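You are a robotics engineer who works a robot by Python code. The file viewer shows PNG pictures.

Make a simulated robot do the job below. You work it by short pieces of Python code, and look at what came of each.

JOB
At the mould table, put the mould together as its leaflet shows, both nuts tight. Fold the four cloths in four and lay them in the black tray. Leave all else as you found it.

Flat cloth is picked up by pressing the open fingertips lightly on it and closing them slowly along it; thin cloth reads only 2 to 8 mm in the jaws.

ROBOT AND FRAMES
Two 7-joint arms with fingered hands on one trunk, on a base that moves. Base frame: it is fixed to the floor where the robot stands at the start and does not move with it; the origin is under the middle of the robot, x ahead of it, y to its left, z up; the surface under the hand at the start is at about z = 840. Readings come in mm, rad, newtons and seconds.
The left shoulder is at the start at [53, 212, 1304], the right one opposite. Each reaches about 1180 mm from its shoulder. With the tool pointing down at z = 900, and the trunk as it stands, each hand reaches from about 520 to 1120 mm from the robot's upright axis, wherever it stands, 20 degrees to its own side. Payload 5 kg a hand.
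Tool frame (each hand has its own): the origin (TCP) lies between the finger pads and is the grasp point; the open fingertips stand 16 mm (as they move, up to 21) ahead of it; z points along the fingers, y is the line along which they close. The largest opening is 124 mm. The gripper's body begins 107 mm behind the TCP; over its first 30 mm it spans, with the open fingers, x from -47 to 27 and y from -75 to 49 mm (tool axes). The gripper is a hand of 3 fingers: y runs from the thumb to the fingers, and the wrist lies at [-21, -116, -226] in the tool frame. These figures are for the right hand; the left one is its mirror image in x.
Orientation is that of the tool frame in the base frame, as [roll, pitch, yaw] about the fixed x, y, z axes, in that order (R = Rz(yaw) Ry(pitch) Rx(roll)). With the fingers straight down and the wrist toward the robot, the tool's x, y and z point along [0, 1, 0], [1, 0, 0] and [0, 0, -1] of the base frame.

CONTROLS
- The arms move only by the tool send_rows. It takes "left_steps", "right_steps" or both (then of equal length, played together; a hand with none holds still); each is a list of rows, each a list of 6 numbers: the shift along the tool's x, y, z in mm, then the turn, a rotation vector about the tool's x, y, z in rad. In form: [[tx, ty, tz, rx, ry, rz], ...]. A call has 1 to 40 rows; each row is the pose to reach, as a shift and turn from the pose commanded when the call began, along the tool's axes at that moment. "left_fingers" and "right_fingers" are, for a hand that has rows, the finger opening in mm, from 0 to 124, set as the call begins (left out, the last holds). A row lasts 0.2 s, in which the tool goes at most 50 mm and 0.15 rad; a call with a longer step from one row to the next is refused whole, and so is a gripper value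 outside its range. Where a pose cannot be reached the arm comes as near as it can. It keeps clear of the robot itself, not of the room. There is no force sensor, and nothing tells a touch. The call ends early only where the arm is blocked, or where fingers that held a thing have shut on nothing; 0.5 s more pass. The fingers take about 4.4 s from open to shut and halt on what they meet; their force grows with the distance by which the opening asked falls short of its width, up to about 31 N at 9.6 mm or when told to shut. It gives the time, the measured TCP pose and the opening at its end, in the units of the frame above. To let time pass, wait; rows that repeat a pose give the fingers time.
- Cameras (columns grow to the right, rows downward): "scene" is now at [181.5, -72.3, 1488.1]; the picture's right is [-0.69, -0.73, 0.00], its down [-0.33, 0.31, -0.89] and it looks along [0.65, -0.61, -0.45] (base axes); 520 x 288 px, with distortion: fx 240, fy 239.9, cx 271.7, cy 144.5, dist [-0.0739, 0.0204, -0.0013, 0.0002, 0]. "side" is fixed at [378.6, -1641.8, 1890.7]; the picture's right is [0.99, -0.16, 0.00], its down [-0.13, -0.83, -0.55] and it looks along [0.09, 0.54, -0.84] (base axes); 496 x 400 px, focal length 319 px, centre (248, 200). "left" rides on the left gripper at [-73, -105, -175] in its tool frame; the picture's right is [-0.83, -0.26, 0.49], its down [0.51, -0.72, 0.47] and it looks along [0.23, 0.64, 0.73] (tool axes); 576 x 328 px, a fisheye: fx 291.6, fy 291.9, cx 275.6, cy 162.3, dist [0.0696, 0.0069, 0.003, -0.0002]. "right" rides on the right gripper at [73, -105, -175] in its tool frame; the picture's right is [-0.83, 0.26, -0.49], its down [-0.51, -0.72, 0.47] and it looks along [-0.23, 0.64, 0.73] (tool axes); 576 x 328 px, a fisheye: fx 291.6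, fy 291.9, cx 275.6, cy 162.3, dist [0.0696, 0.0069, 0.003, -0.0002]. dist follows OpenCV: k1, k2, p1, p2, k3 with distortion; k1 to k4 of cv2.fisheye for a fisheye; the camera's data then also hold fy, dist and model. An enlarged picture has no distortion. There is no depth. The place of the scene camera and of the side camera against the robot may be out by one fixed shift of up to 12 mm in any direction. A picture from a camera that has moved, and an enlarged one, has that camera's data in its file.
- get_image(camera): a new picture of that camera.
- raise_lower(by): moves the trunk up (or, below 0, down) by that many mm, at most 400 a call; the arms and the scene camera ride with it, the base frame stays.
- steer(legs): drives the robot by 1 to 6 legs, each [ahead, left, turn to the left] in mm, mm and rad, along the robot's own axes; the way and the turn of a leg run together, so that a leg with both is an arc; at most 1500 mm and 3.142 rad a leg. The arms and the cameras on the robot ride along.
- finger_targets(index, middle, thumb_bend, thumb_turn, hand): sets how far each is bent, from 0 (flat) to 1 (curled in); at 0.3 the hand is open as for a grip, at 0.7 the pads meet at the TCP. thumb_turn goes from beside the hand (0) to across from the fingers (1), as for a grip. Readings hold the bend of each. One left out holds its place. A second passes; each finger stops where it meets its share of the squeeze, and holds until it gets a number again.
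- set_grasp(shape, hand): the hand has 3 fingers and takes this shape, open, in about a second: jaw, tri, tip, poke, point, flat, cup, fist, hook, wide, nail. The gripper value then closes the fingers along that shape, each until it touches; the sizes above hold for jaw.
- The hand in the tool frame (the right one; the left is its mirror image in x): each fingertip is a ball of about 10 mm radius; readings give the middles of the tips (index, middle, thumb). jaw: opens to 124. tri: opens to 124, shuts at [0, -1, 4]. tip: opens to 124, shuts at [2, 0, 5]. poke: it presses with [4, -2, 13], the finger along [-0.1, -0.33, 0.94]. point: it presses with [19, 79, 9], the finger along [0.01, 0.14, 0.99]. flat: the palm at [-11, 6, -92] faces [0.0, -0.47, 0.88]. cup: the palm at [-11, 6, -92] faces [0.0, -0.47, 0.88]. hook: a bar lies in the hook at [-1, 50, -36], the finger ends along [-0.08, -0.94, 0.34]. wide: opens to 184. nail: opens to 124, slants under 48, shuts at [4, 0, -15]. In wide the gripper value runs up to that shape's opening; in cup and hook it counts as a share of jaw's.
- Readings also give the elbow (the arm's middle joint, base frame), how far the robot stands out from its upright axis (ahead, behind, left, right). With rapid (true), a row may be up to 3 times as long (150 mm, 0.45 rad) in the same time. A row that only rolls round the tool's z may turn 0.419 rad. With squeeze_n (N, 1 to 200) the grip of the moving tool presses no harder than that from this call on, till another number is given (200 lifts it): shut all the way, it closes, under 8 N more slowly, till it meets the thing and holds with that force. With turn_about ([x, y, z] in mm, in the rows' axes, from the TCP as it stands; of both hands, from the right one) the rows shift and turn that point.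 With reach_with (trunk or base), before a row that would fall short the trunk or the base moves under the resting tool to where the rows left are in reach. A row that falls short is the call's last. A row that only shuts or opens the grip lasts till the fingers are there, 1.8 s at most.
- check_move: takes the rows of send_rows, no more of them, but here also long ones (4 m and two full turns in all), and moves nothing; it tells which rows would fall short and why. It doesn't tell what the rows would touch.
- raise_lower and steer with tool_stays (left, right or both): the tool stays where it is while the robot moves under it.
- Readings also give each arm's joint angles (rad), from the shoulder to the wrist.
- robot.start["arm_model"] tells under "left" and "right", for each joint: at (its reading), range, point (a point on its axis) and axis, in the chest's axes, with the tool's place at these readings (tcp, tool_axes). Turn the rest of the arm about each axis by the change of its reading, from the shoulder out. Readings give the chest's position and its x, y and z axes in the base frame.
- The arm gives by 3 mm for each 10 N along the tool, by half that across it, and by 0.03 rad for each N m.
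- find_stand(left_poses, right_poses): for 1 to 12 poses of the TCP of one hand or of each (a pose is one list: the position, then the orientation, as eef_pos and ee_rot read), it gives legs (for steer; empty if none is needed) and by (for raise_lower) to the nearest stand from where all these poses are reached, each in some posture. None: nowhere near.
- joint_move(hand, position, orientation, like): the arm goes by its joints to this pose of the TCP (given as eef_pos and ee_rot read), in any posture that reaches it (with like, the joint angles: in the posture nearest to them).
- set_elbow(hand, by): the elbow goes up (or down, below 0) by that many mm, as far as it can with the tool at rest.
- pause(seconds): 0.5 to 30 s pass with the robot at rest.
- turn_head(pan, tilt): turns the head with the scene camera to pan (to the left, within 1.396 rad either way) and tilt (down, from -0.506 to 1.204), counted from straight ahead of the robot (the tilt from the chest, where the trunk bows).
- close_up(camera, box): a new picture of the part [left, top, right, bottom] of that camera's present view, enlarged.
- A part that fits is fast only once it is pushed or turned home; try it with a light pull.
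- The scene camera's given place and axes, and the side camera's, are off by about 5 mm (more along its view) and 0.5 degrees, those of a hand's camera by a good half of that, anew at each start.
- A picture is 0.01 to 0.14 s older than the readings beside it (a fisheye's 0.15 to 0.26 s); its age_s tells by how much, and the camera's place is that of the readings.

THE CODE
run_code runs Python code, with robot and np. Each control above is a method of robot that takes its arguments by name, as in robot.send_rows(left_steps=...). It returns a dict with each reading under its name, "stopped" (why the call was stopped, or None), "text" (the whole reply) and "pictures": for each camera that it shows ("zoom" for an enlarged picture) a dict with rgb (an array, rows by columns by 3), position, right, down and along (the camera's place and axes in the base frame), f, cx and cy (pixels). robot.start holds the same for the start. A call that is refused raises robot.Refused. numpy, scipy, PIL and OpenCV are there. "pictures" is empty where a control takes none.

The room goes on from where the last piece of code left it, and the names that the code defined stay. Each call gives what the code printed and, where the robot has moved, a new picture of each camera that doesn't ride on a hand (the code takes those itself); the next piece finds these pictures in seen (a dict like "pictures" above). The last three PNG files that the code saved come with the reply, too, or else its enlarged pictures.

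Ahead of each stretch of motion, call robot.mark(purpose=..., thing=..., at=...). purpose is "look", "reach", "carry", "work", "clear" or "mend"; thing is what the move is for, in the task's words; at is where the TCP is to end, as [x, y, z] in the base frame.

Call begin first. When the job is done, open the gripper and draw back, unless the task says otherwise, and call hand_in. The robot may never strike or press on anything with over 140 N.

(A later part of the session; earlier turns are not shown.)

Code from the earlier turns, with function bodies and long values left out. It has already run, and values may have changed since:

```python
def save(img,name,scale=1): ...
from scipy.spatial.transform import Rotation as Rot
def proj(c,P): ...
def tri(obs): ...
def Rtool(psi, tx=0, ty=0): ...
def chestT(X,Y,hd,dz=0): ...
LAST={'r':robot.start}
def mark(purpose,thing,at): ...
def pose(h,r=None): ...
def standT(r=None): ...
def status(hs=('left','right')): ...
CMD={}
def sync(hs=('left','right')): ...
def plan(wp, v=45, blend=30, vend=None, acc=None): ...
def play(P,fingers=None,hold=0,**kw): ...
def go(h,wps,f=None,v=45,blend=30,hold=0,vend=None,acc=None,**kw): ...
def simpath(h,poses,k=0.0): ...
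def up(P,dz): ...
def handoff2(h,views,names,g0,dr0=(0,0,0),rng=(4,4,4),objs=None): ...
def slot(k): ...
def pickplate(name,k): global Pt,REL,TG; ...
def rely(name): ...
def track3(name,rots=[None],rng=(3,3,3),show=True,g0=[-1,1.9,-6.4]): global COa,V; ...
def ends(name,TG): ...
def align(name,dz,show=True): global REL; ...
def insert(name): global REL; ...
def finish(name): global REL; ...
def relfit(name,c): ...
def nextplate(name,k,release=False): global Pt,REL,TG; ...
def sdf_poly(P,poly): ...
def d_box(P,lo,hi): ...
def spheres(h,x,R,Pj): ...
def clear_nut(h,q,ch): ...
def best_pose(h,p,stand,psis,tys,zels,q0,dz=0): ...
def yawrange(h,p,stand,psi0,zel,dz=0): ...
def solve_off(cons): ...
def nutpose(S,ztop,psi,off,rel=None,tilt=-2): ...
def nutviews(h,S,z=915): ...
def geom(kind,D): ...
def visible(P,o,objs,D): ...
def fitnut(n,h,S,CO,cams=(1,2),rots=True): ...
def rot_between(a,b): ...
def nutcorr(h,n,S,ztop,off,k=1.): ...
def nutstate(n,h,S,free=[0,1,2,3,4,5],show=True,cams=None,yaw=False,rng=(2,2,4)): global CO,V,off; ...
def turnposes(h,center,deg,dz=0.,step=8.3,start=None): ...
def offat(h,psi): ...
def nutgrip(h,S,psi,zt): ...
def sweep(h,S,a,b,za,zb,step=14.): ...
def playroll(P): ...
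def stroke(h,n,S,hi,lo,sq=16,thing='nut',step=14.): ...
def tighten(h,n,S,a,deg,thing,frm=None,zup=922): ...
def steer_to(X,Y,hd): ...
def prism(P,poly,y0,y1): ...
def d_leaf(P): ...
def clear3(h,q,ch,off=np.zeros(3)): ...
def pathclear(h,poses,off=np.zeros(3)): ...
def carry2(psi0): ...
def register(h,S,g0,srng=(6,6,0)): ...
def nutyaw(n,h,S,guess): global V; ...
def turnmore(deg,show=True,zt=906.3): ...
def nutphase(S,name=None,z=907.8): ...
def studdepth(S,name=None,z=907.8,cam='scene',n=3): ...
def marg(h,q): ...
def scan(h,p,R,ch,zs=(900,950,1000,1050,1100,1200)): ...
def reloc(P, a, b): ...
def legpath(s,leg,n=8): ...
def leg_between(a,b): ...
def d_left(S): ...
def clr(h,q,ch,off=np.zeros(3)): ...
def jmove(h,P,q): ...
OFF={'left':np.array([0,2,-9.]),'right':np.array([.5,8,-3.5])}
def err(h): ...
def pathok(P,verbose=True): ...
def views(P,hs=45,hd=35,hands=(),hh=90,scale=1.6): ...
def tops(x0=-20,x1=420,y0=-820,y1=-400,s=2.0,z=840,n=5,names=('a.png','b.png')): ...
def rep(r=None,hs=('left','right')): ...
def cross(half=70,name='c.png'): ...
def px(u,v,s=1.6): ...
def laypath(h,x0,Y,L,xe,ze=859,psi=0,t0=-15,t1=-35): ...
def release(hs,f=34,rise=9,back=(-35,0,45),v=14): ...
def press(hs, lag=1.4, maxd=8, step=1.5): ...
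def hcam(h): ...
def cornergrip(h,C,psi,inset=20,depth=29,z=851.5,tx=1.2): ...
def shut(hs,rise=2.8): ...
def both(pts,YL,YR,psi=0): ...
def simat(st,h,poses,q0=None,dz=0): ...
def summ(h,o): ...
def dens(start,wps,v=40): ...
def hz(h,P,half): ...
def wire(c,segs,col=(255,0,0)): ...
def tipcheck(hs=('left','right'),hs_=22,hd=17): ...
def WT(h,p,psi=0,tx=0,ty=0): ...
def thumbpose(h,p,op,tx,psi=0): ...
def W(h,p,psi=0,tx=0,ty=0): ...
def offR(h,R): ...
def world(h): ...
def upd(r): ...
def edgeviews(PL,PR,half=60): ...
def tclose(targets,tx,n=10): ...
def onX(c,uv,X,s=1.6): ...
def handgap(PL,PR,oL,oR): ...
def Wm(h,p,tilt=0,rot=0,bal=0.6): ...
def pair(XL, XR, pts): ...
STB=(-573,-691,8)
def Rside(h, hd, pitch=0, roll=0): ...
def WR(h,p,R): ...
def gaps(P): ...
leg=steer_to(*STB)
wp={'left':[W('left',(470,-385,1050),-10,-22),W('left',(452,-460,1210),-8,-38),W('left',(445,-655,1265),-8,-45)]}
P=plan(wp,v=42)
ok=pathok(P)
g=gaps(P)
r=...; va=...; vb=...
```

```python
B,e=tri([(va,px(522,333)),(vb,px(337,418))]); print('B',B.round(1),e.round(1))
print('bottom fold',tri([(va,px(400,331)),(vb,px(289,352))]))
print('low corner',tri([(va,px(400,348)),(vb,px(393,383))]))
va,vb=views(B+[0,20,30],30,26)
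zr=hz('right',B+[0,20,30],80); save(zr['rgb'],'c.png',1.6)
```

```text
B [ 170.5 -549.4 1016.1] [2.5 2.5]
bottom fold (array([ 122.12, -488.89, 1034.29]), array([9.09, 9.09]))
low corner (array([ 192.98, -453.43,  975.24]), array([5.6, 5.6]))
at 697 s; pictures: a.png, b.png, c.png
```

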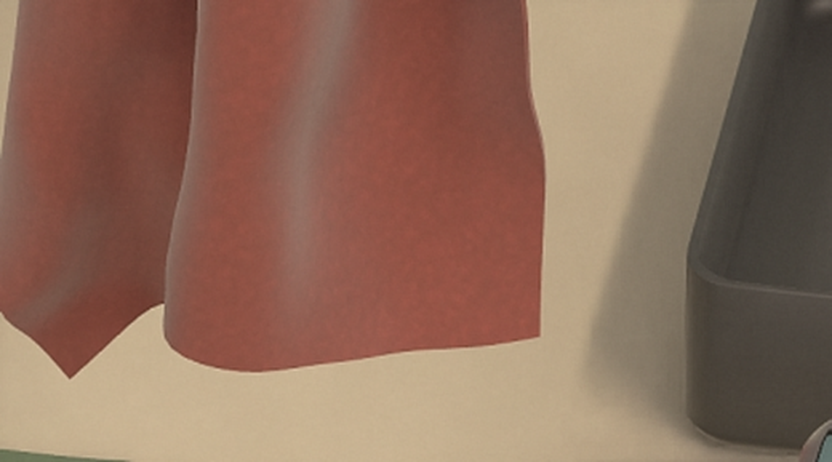

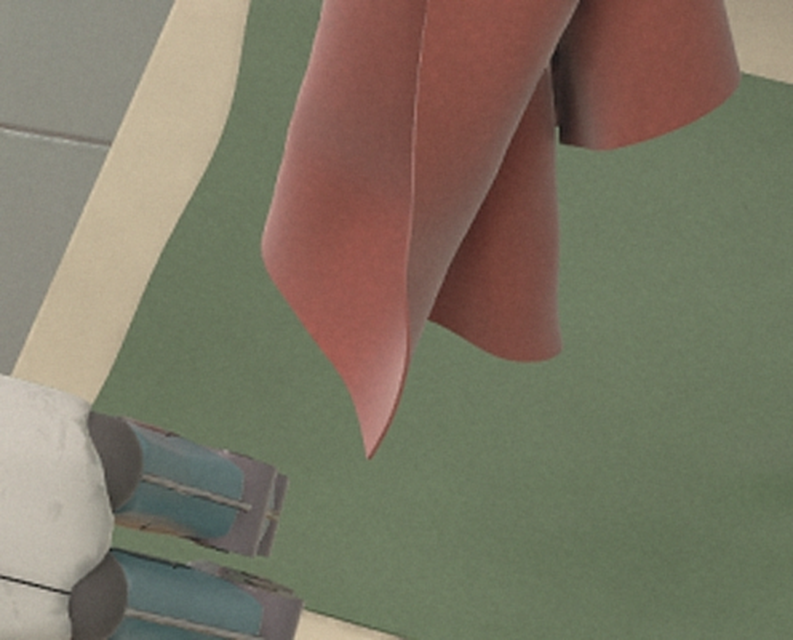

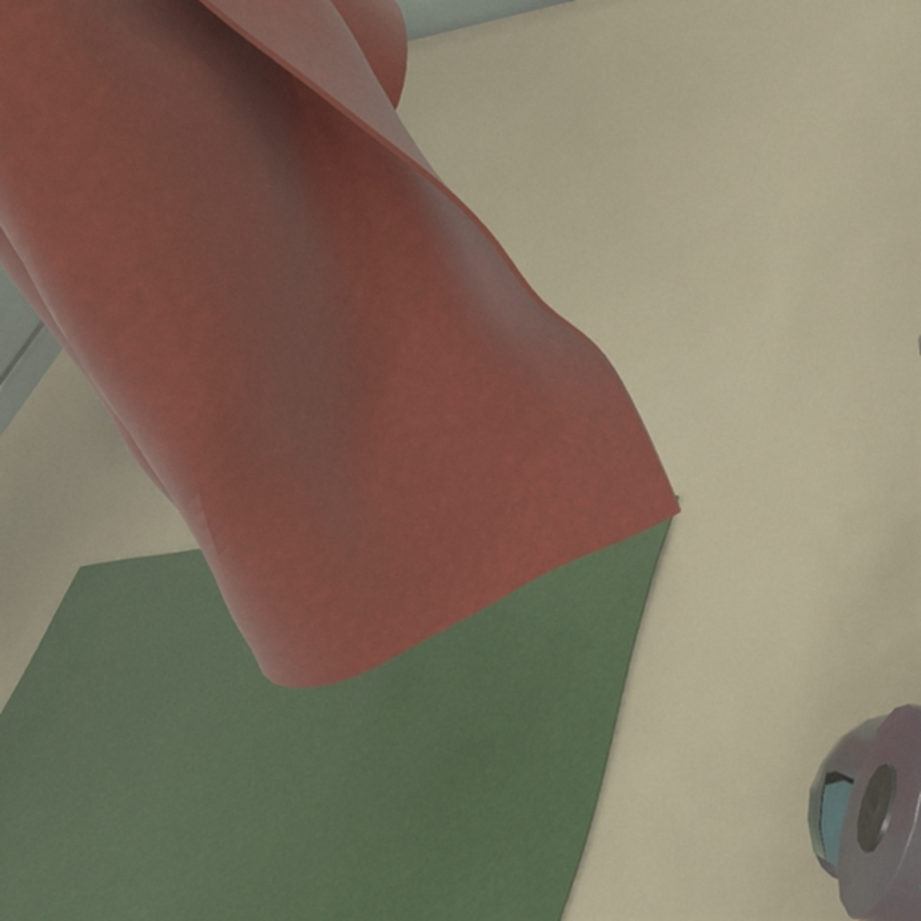

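```python
def curve3(c1,pts1,c2,pts2,s=1.6):
    # for each point of polyline 1 the best matching point on polyline 2
    pts2=np.array(pts2,float); t=np.linspace(0,len(pts2)-1,200); Q=np.c_[np.interp(t,range(len(pts2)),pts2[:,0]),np.interp(t,range(len(pts2)),pts2[:,1])]
    out=[]
    for a in pts1:
        best=min((tri([(c1,px(*a,s)),(c2,px(*q,s))]) for q in Q),key=lambda t:t[1].sum()); out.append(best[0]); print(a,best[0].round(1),best[1].round(1))
    return np.array(out)
B,e=tri([(va,px(540,336)),(vb,px(370,459)),(zr,px(680,512))]); print('B',B.round(1),e.round(1))
print(tri([(va,px(540,336)),(vb,px(370,459))]))
E1=curve3(va,[(480,345),(400,352),(330,363),(255,372)],vb,[(370,459),(348,385),(300,310),(265,258)])
E2=curve3(zr,[(640,420),(600,350),(540,300),(440,182)],vb,[(370,459),(395,405),(408,360),(408,270),(415,150),(427,0)])
```

```text
B [ 170.  -555.9 1021.4] [1.4 0.6 2. ]
(array([ 170.56, -555.69, 1022.29]), array([0.39, 0.39]))
(480, 345) [ 164.2 -543.8 1023.4] [0. 0.]
(400, 352) [ 154.3 -528.8 1027.1] [0. 0.]
(330, 363) [ 142.3 -516.9 1031.6] [0. 0.]
(255, 372) [ 128.5 -504.9 1038.2] [0. 0.]
(640, 420) [ 176.5 -556.1 1040.4] [0.1 0.1]
(600, 350) [ 179.6 -555.6 1058.2] [0. 0.]
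(540, 300) [ 178.3 -552.3 1074.5] [0. 0.]
(440, 182) [ 178.2 -550.3 1105.3] [0.2 0.2]
at 697 s; pictures: none, as the robot has not moved
```

```python
Rr=Rside('right',102,12)
G=np.array([166,-543.5,1046.]); 
wp={'right':[WR('right',G-48*Rr[:,2],Rr),WR('right',G,Rr)]}
P=plan(wp,v=30,blend=15); ok=pathok(P); print(min(gaps(P)))
if ok:
    mark('reach','red cloth, hanging corner',G)
    r=play(P,{'right':36}); rep(hs=['right'])
    va,vb=views(G,30,26)
    zr=hz('right',G,70); save(zr['rgb'],'c.png',1.6)
```

```text
right 11 rows {'leaf': 352, 'back': 483, 'left': 630, 'table': 115} err 0.0 marg 0.35 elb [ -206. -1103.   982.] q [ 0.97  0.59 -0.7   1.75  1.41 -0.51  0.88]
133
r t 699.3 w [ 165.  -543.6 1046.3] err [-1.  -0.1  0.3] tilt [12.   0.3 77.8] op 36.0 [[8.0, 28.0, 4.3], [-16.5, 27.1, 3.9], [0.4, -28.7, 2.5]]
at 700 s; pictures: scene, side, a.png, b.png, c.png
```

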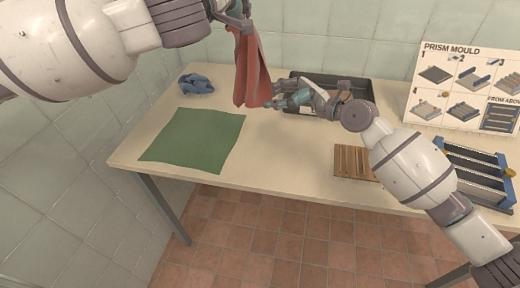

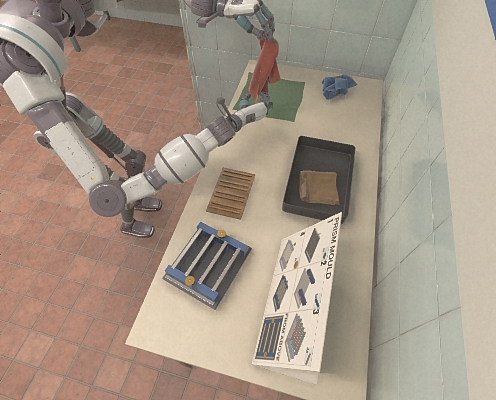

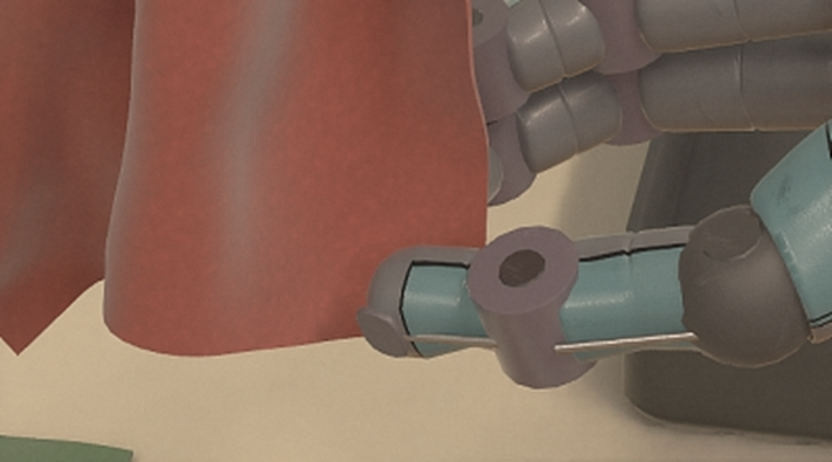

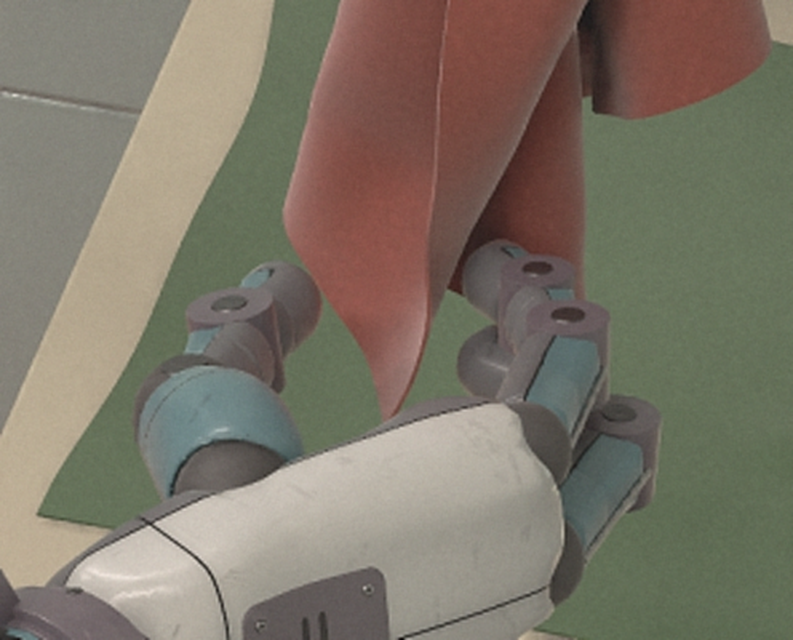

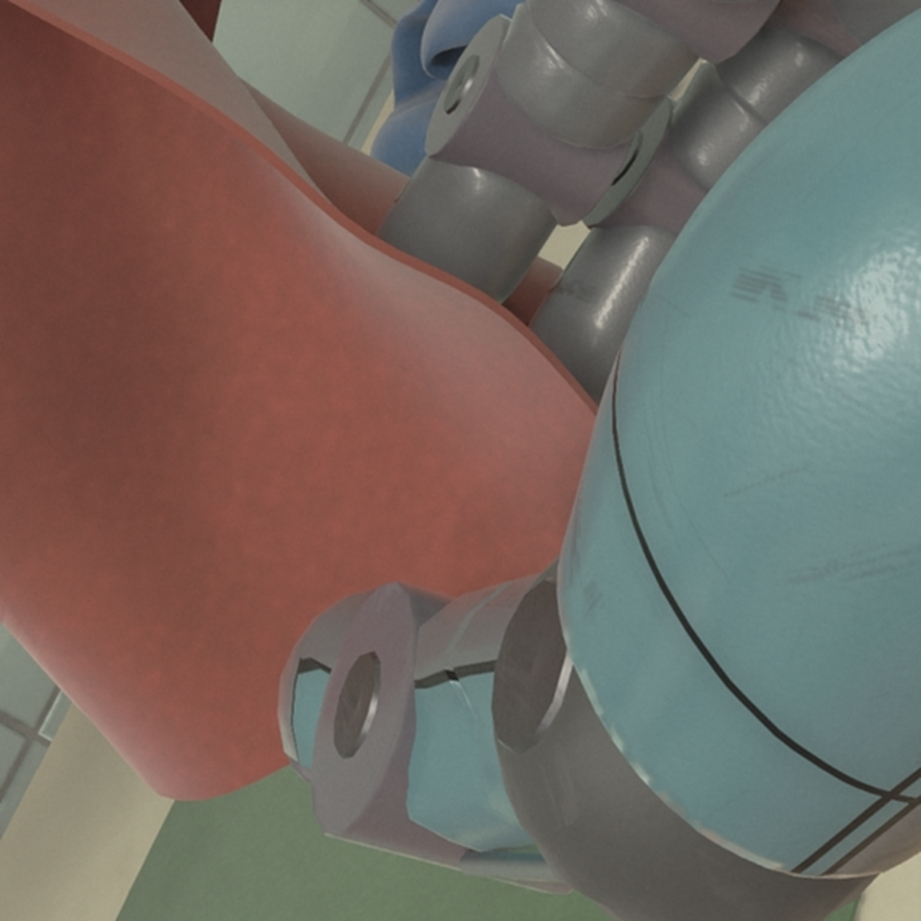

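```python
mark('work','red cloth, pinch the hanging corner',G)
r=play({'right':[CMD['right']]},{'right':0}); rep(hs=['right'])
if r['right_opening']>6: r=play({'right':[CMD['right']]}); rep(hs=['right'])
def slerpR(Ra,Rb,t): return Rot.from_rotvec(Rot.from_matrix(Rb@Ra.T).as_rotvec()*t).as_matrix()@Ra
RLs=Rside('left',-80,15); RRe=Rtool(5,-40,0)
wp={'left':[WR('left',(200,-475,1160),slerpR(CMD['left'][1],RLs,.45)),WR('left',(185,-520,1070),slerpR(CMD['left'][1],RLs,.8)),WR('left',(170,-590,1035),RLs)],
    'right':[WR('right',(180,-670,1130),slerpR(CMD['right'][1],RRe,.45)),WR('right',(190,-675,1215),slerpR(CMD['right'][1],RRe,.8)),WR('right',(195,-655,1255),RRe)]}
P=plan(wp,v=38); ok=pathok(P); print(gaps(P)); print([round(np.linalg.norm(a[0]+OFF['left']-b[0]-OFF['right'])) for a,b in zip(P['left'],P['right'])])
o=simpath('left',P['left']); print([oo[0][4:].round(2).tolist() for oo in o[::2]])
va,vb=views(G,30,26)
```

```text
r t 702.4 w [ 165.1 -543.5 1046.7] err [-0.9 -0.   0.7] tilt [12.1  0.2 77.8] op 0.0 [[7.9, 3.8, 4.9], [-14.9, 3.2, 3.5], [-2.2, -9.1, 3.8]]
left 16 rows {'leaf': 523, 'back': 491, 'left': 81, 'table': 176} err 0.0 marg 0.4 elb [-316. -104. 1123.] q [ 1.35  0.85 -1.28  1.82  0.81 -0.15  1.77]
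right 16 rows {'leaf': 375, 'back': 489, 'left': 639, 'table': 122} err 0.0 marg 0.35 elb [  -89. -1092.  1147.] q [ 1.49  0.61 -0.93  2.15  0.14 -1.57  1.05]
[189, 177, 168, 165, 170, 179, 189, 188, 181, 180, 184, 190, 190, 188, 179, 176]
[220, 205, 190, 181, 179, 183, 191, 190, 184, 184, 191, 202, 207, 211, 220, 226]
[[0.27, -1.12, 1.34], [0.34, -0.99, 1.42], [0.43, -0.84, 1.5], [0.52, -0.68, 1.56], [0.59, -0.54, 1.62], [0.67, -0.4, 1.67], [0.76, -0.26, 1.71], [0.8, -0.17, 1.76]]
at 703 s; pictures: scene, side, a.png, b.png
```

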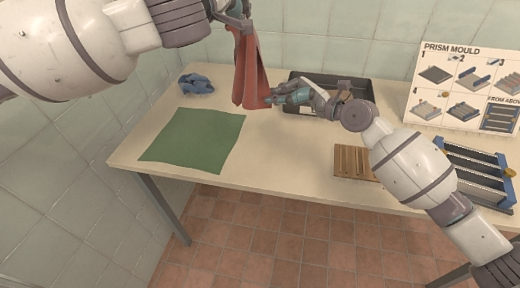

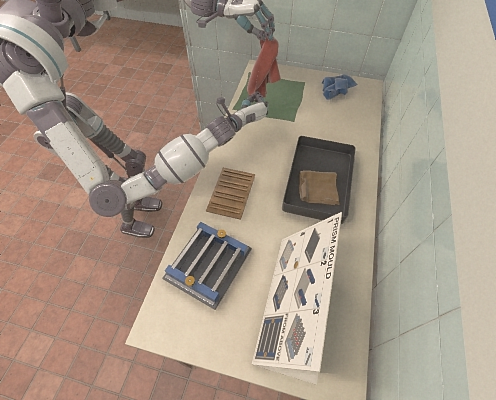

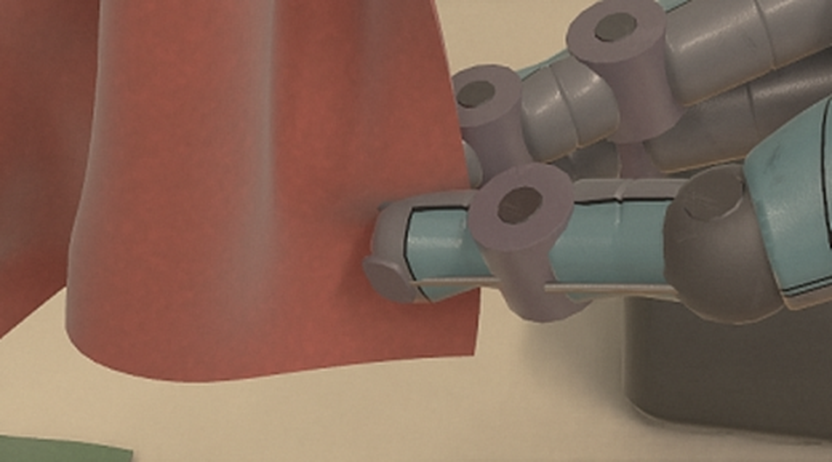

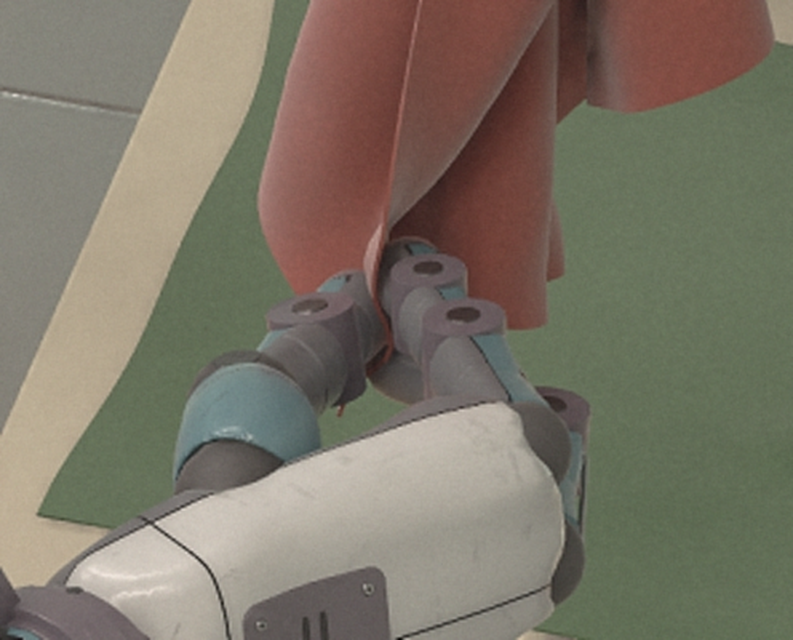

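```python
RLs=Rside('left',-68,18); RRe=Rtool(22,-40,0)
wp={'left':[WR('left',(200,-475,1160),slerpR(CMD['left'][1],RLs,.45)),WR('left',(180,-520,1070),slerpR(CMD['left'][1],RLs,.8)),WR('left',(165,-592,1030),RLs)],
    'right':[WR('right',(180,-670,1130),slerpR(CMD['right'][1],RRe,.45)),WR('right',(190,-675,1215),slerpR(CMD['right'][1],RRe,.8)),WR('right',(195,-655,1255),RRe)]}
P=plan(wp,v=34); ok=pathok(P); print(min(gaps(P)),max(round(np.linalg.norm(a[0]+OFF['left']-b[0]-OFF['right'])) for a,b in zip(P['left'],P['right'])))
if ok:
    mark('work','red cloth, hang it from one corner',(195,-655,1255))
    r=play(P); rep()
    va,vb=views((180,-610,1080),95,80)
    zl=hz('left',world('left'),110); save(zl['rgb'],'c.png',1.6)
```

```text
left 16 rows {'leaf': 532, 'back': 498, 'left': 86, 'table': 177} err 0.0 marg 0.4 elb [-341. -123. 1063.] q [ 1.15  0.8  -1.06  1.95  0.29 -0.47  2.16]
right 16 rows {'leaf': 373, 'back': 488, 'left': 638, 'table': 121} err 0.0 marg 0.36 elb [ -120. -1141.  1136.] q [ 1.41  0.72 -0.81  2.15  0.37 -1.22  0.88]
162 231
l t 706.6 w [ 164.7 -591.8 1031.6] err [-0.3  0.2  1.6] tilt [ 21.9  -0.2 -72.3] op 0.0 [[-10.6, 6.9, 6.2], [16.0, -0.1, 3.5], [-0.2, -9.3, 4.5]]
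r t 706.6 w [ 194.4 -653.9 1253.6] err [-0.6  1.1 -1.4] tilt [ 21.8 -39.9   0. ] op 0.0 [[8.5, 2.7, 4.9], [-14.9, 3.2, 3.5], [-1.9, -7.9, 3.0]]
at 710 s; pictures: scene, side, a.png, b.png, c.png
```

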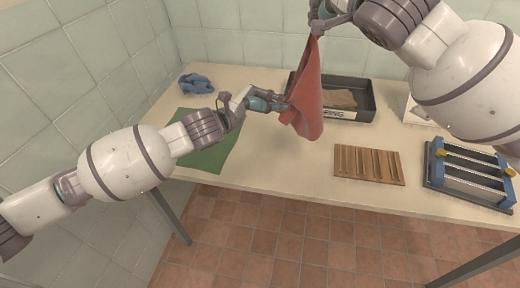

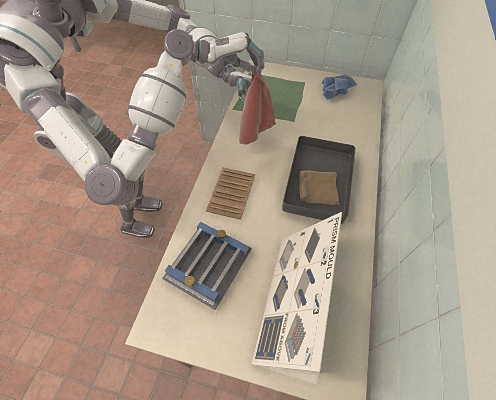

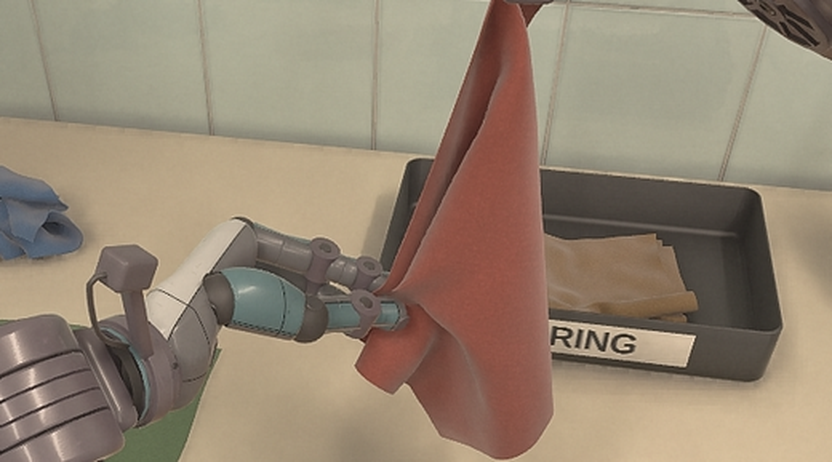

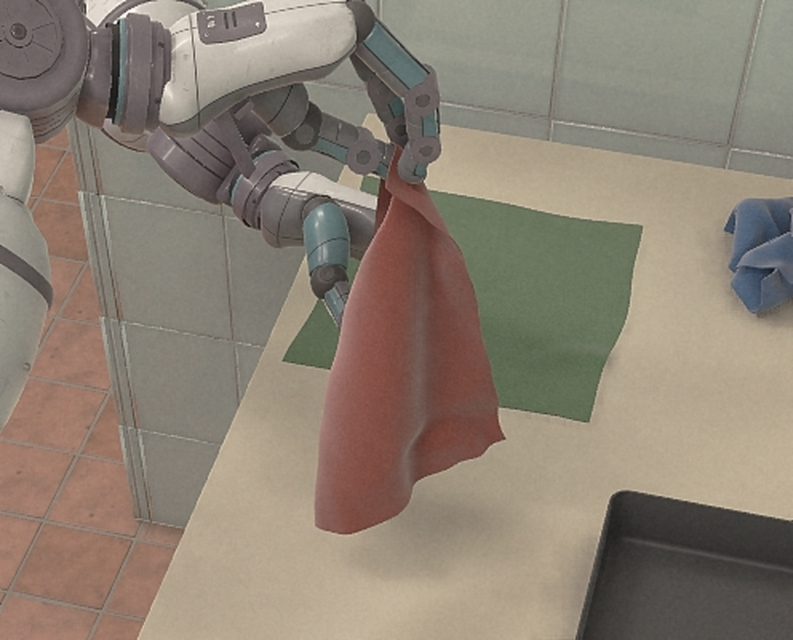

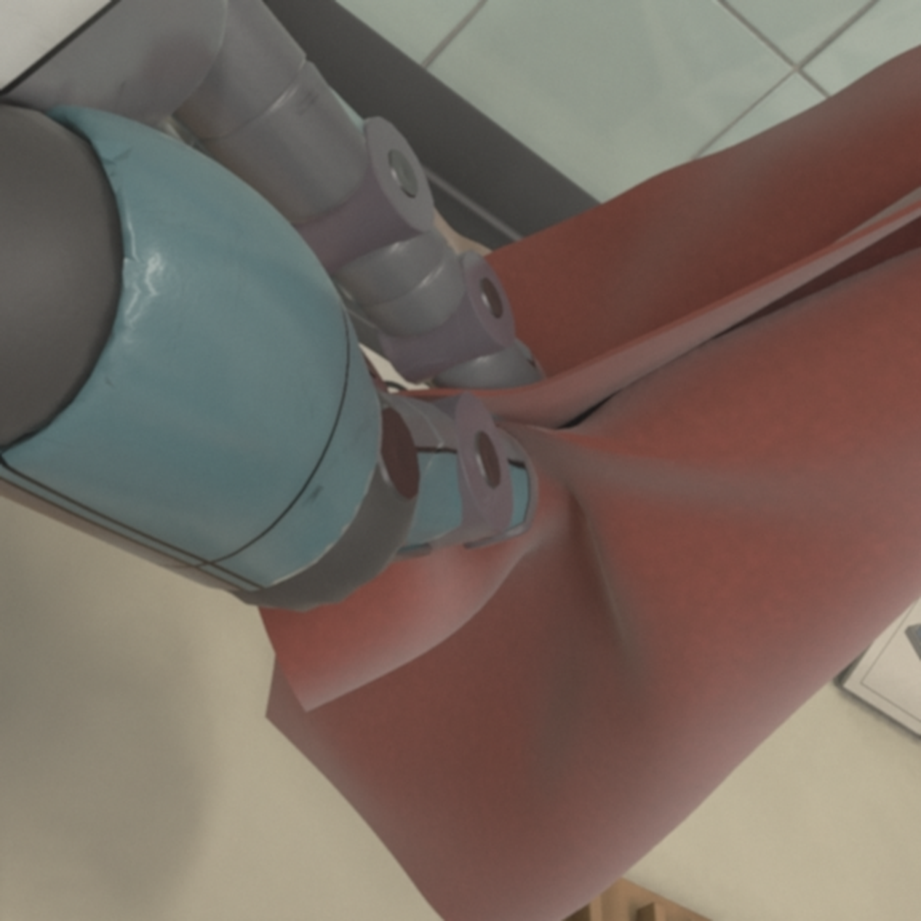

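```python
mark('work','red cloth, let the extra fold drop',world('left'))
r=play({'left':[CMD['left']]},{'left':40}); rep()
va,vb=views((180,-610,1030),80,70)
zl=hz('left',world('left'),110); save(zl['rgb'],'c.png',1.6)
```

```text
l t 711.3 w [ 164.2 -591.3 1030.2] err [-0.8  0.7  0.2] tilt [ 21.8  -0.2 -72. ] op 37.9 [[-8.4, 30.1, 4.9], [15.2, 29.9, 4.9], [0.4, -30.6, 4.2]]
r t 711.3 w [ 194.4 -654.8 1255.5] err [-0.6  0.2  0.5] tilt [ 21.8 -39.9   0.2] op 0.0 [[8.5, 2.7, 4.9], [-14.9, 3.2, 3.5], [-1.9, -7.9, 3.0]]
at 714 s; pictures: scene, side, a.png, b.png, c.png
```

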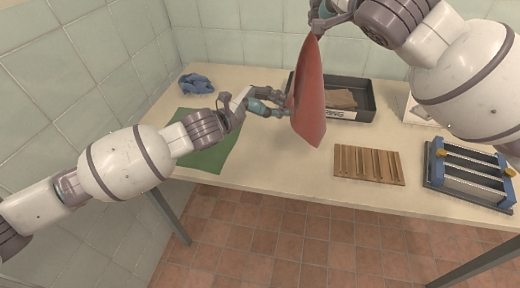

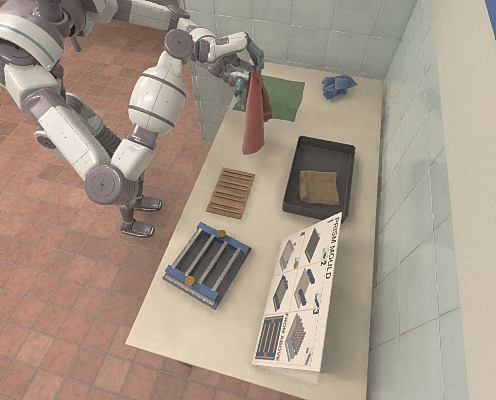

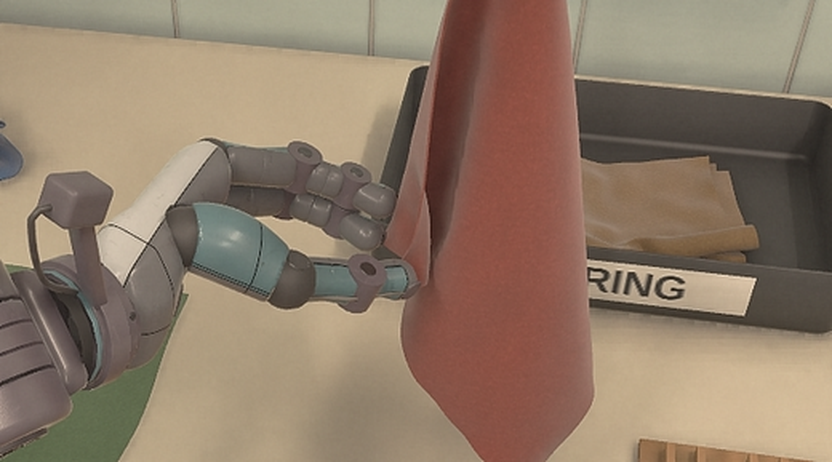

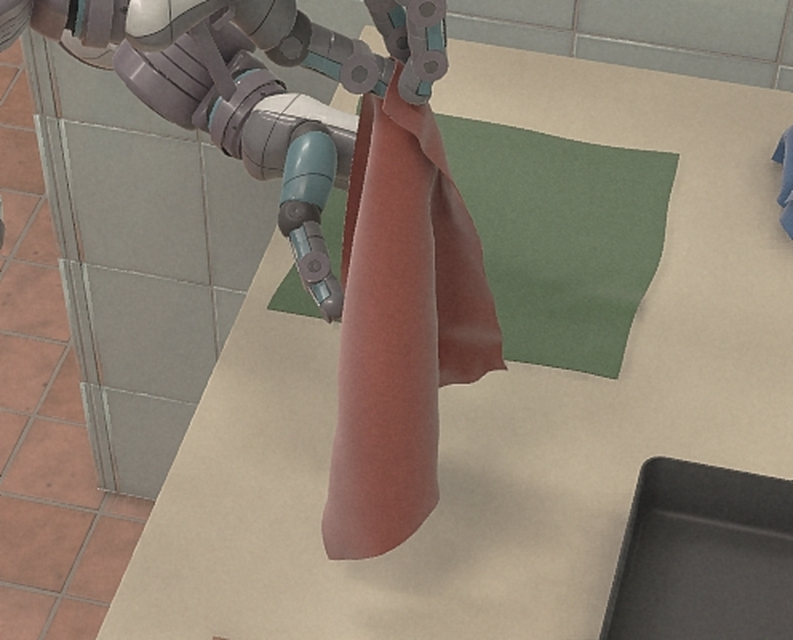

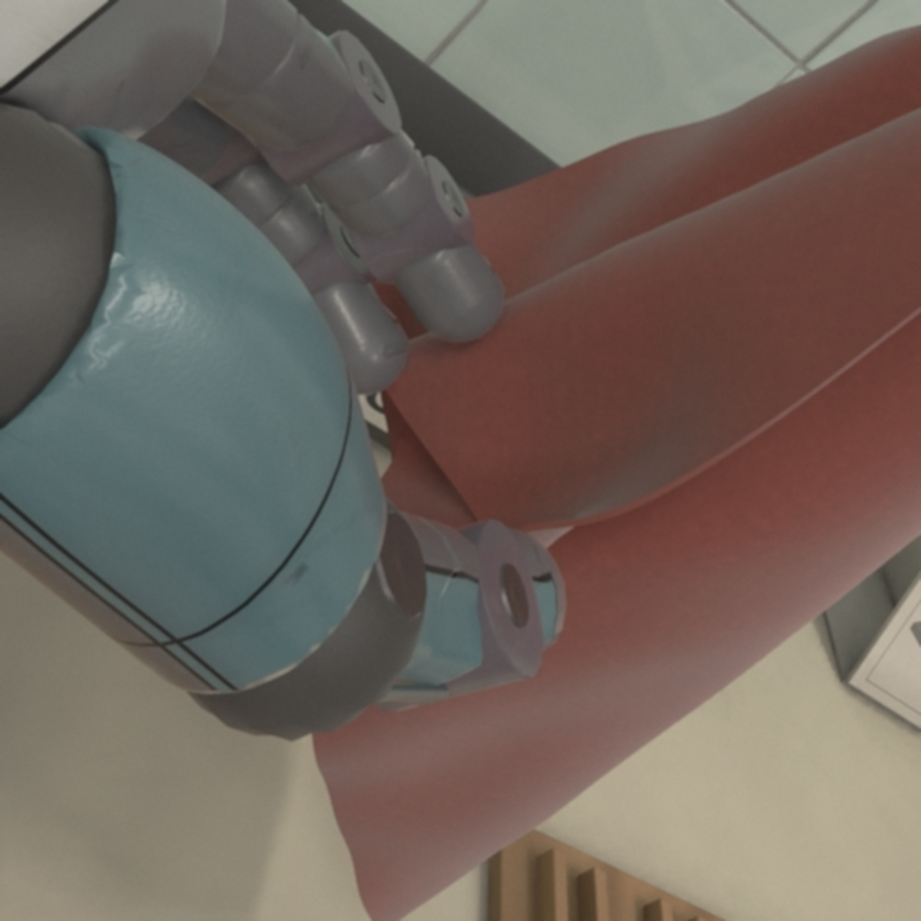

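```python
va,vb=views((170,-610,1020),26,24)
zl=hz('left',world('left')+[0,-15,-5],55); save(zl['rgb'],'c.png',1.6)
```

```text
at 716 s; pictures: a.png, b.png, c.png
```

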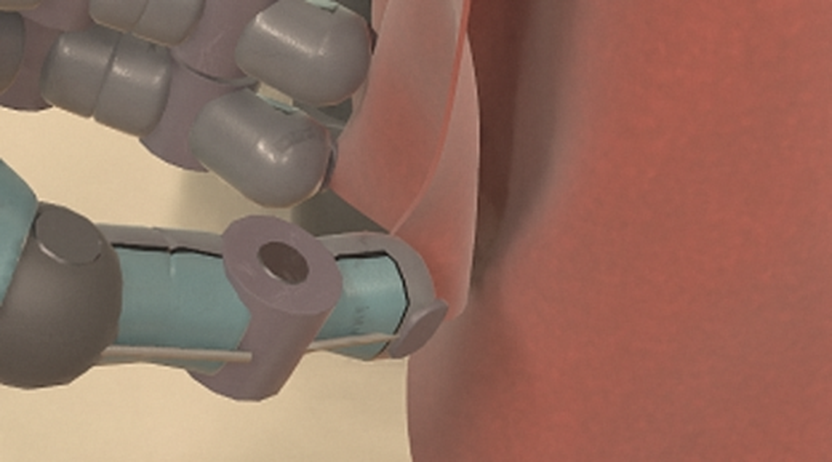

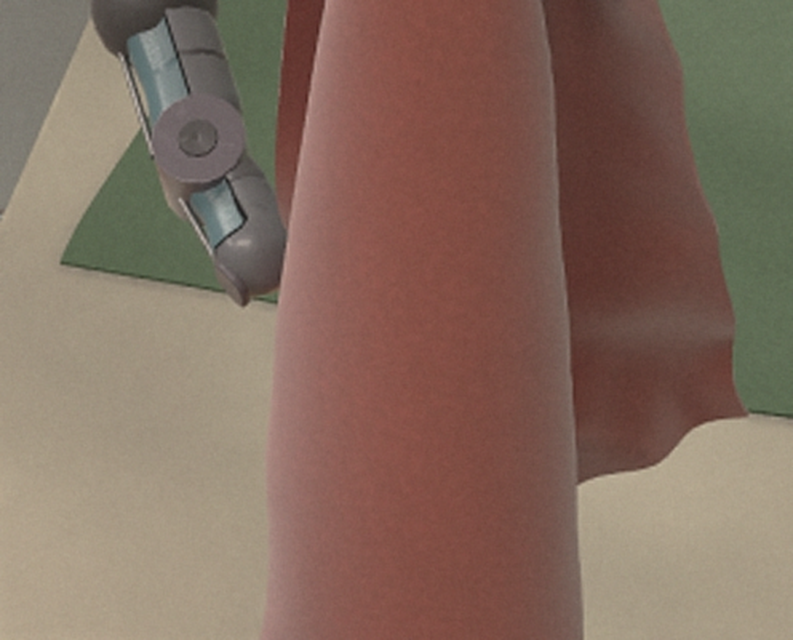

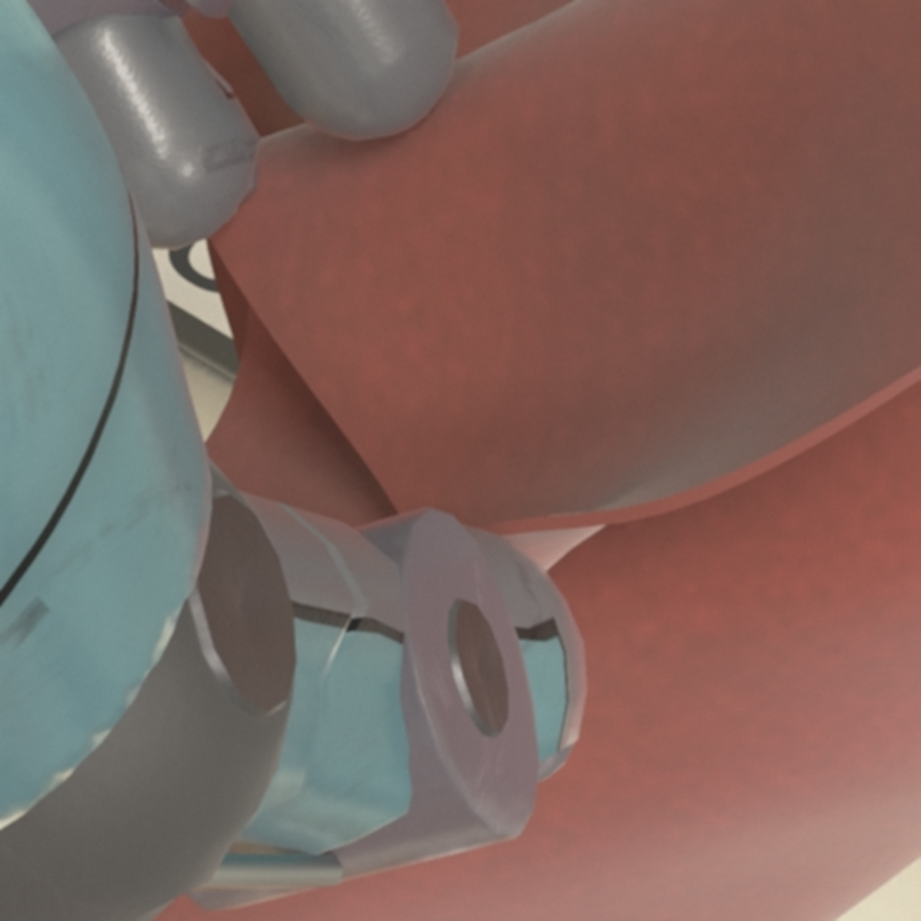

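```python
A,e=tri([(va,px(392,233)),(zl,px(412,535))]); print('A',A.round(1),e.round(1))
E1=curve3(va,[(360,211),(332,190)],zl,[(412,535),(320,400),(210,238)])
E2=curve3(va,[(420,195),(440,150),(455,75),(466,5)],zl,[(412,535),(500,527),(620,518),(720,482),(820,430),(921,372)])
E3=curve3(zl,[(600,528),(550,570)],va,[(468,35),(478,110),(476,220),(466,310)])
p,R=pose('left'); 
for t in LAST['r']['left_fingertips']: print((world('left')+R@t).round(1))
```

```text
A [ 160.  -606.3 1022.3] [3.9 3.9]
(360, 211) [ 200.7 -595.8  999.6] [0. 0.]
(332, 190) [ 200.  -590.2 1003.5] [0.7 0.7]
(420, 195) [ 149. -613. 1045.] [0. 0.]
(440, 150) [ 149.3 -616.  1054.8] [0. 0.]
(455, 75) [ 149.2 -617.8 1070.4] [0.4 0.4]
(466, 5) [ 153.8 -618.5 1074.4] [6.2 6.2]
(600, 528) [ 161.7 -621.8 1028. ] [0. 0.]
(550, 570) [ 160.9 -621.6 1021. ] [0. 0.]
[ 194.8 -586.9 1036.8]
[ 191.9 -580.2 1014.4]
[ 137.2 -606.3 1028.4]
at 716 s; pictures: none, as the robot has not moved
```

```python
RLs2=Rside('left',-55,18)
wp={'left':[WR('left',world('left')-50*pose('left')[1][:,2]+[-5,0,0],RLs2)],'right':[W('right',(200,-655,1255),-8,-24)]}
P=plan(wp,v=22); ok=pathok(P); print(min(gaps(P)))
if ok:
    mark('work','red cloth, swing the free corner toward the left hand',(200,-655,1255))
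    r=play(P); rep()
    va,vb=views((175,-605,1040),48,40)
    zl=hz('left',(175,-605,1035),80); save(zl['rgb'],'c.png',1.6)
```

```text
left 11 rows {'leaf': 534, 'back': 520, 'left': 137, 'table': 174} err 0.0 marg 0.41 elb [-386. -121. 1032.] q [ 0.98  0.81 -0.89  2.1   0.08 -0.73  2.31]
right 11 rows {'leaf': 480, 'back': 487, 'left': 617, 'table': 263} err 0.0 marg 0.09 elb [  -54. -1021.  1170.] q [ 1.57  0.46 -0.88  1.98  0.27 -1.91  1.06]
176
l t 719.0 w [ 140.7 -546.2 1046.5] err [-0.7  1.   0.9] tilt [ 35.1  -0.  -71.9] op 37.7 [[-8.4, 30.1, 4.9], [15.2, 29.9, 4.9], [0.4, -30.6, 4.2]]
r t 719.0 w [ 198.7 -654.1 1255.6] err [-1.4  0.9  0.6] tilt [ -7.8 -24.2   0. ] op 0.0 [[8.1, 4.0, 3.9], [-14.9, 3.2, 3.5], [-1.9, -7.9, 3.0]]
at 722 s; pictures: scene, side, a.png, b.png, c.png
```

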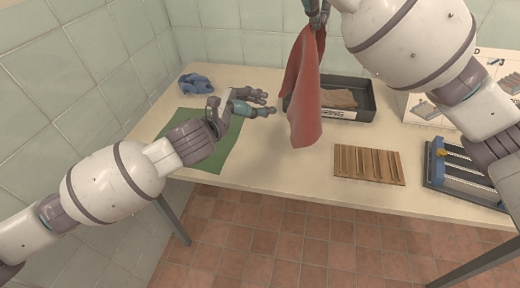

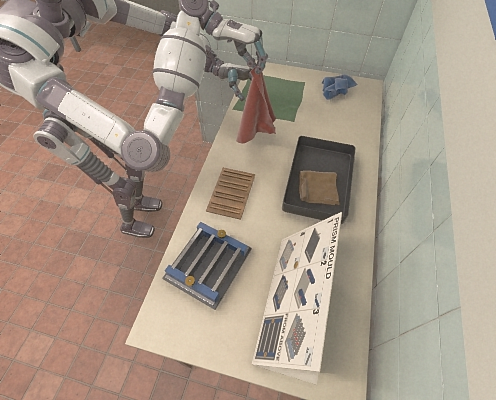

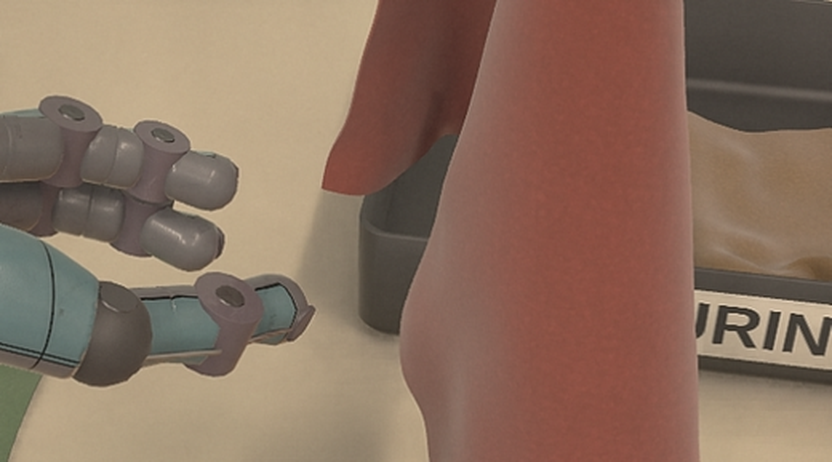

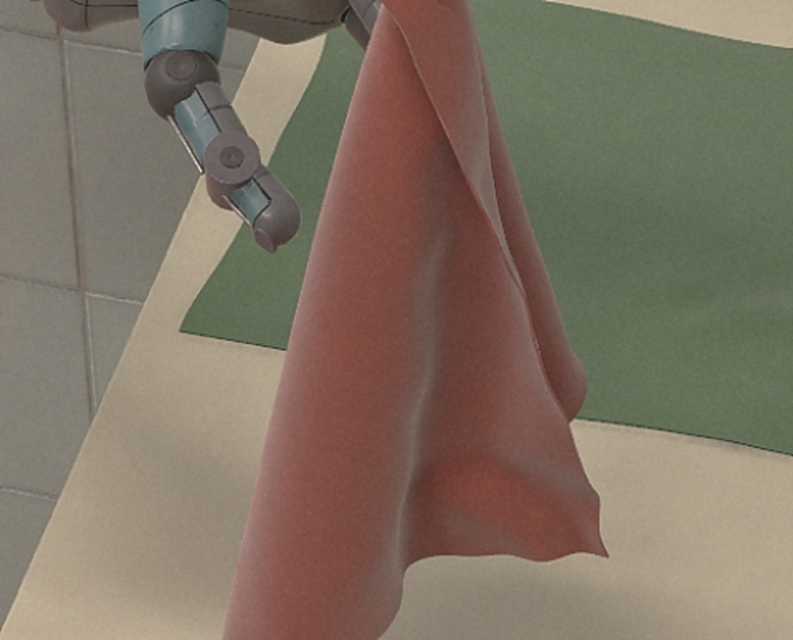

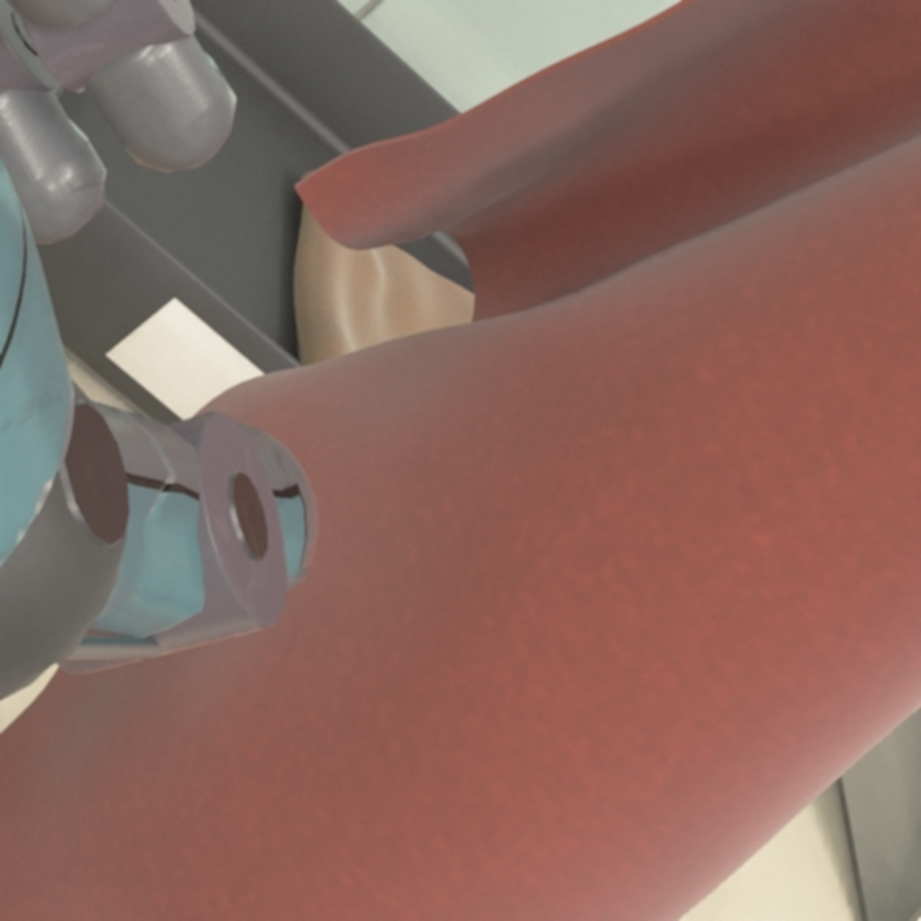

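```python
A,e=tri([(va,px(321,188)),(zl,px(295,188))]); print('A',A.round(1),e.round(1))
print('cams',va['position'],zl['position'])
E2=curve3(va,[(332,150),(352,105),(366,50),(378,0)],zl,[(295,188),(350,152),(440,123),(560,65),(680,3)])
E1=curve3(va,[(362,195),(400,175),(440,138)],zl,[(295,188),(320,228),(355,249),(400,243),(440,230),(470,265)])
print(proj(vb,A)*1.6)
# thumb check
print('thumb seen',tri([(va,px(277,303)),(vb,px(272,218))]),'told',world('left')+pose('left')[1]@np.array(LAST['r']['left_fingertips'][2]))
```

```text
A [ 206.5 -567.3 1033.5] [1.5 1.5]
cams [-385.46 -672.22 1456.8 ] [ -28.16 -488.28 1169.8 ]
(332, 150) [ 212.8 -570.2 1043.5] [0. 0.]
(352, 105) [ 211.8 -577.  1063. ] [0. 0.]
(366, 50) [ 209.6 -581.7 1086.2] [0. 0.]
(378, 0) [ 208.5 -585.4 1105.6] [0. 0.]
(362, 195) [ 203.7 -582.4 1034. ] [1.2 1.2]
(400, 175) [ 258.5 -588.4 1004. ] [0. 0.]
(440, 138) [ 241.1 -604.8 1032. ] [1.5 1.5]
[495.99 285.06]
thumb seen (array([ 115.2 , -570.58, 1051.17]), array([1.12, 1.12])) told [ 117.89 -566.92 1044.81]
at 722 s; pictures: none, as the robot has not moved
```

```python
RLs3=Rside('left',-68,14); G=np.array([210,-585,1051.])
wp={'left':[WR('left',G-42*RLs3[:,2],RLs3),WR('left',G,RLs3)]}
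P=plan(wp,v=24,blend=15); ok=pathok(P); print(min(gaps(P)))
if ok:
    mark('reach','red cloth, second corner',G)
    r=play(P,{'left':33}); rep(hs=['left'])
    va,vb=views(G,30,26)
    zl=hz('left',G,65); save(zl['rgb'],'c.png',1.6)
```

```text
left 7 rows {'leaf': 524, 'back': 474, 'left': 125, 'table': 185} err 0.0 marg 0.43 elb [-317. -135. 1068.] q [ 1.2   0.75 -1.06  1.84  0.35 -0.38  2.15]
178
l t 725.6 w [ 209.5 -585.  1051.4] err [-0.5  0.   0.4] tilt [ 22.   0. -76.] op 32.1 [[-8.6, 26.1, 5.2], [14.7, 26.1, 4.8], [0.2, -27.2, 4.0]]
at 726 s; pictures: scene, side, a.png, b.png, c.png
```

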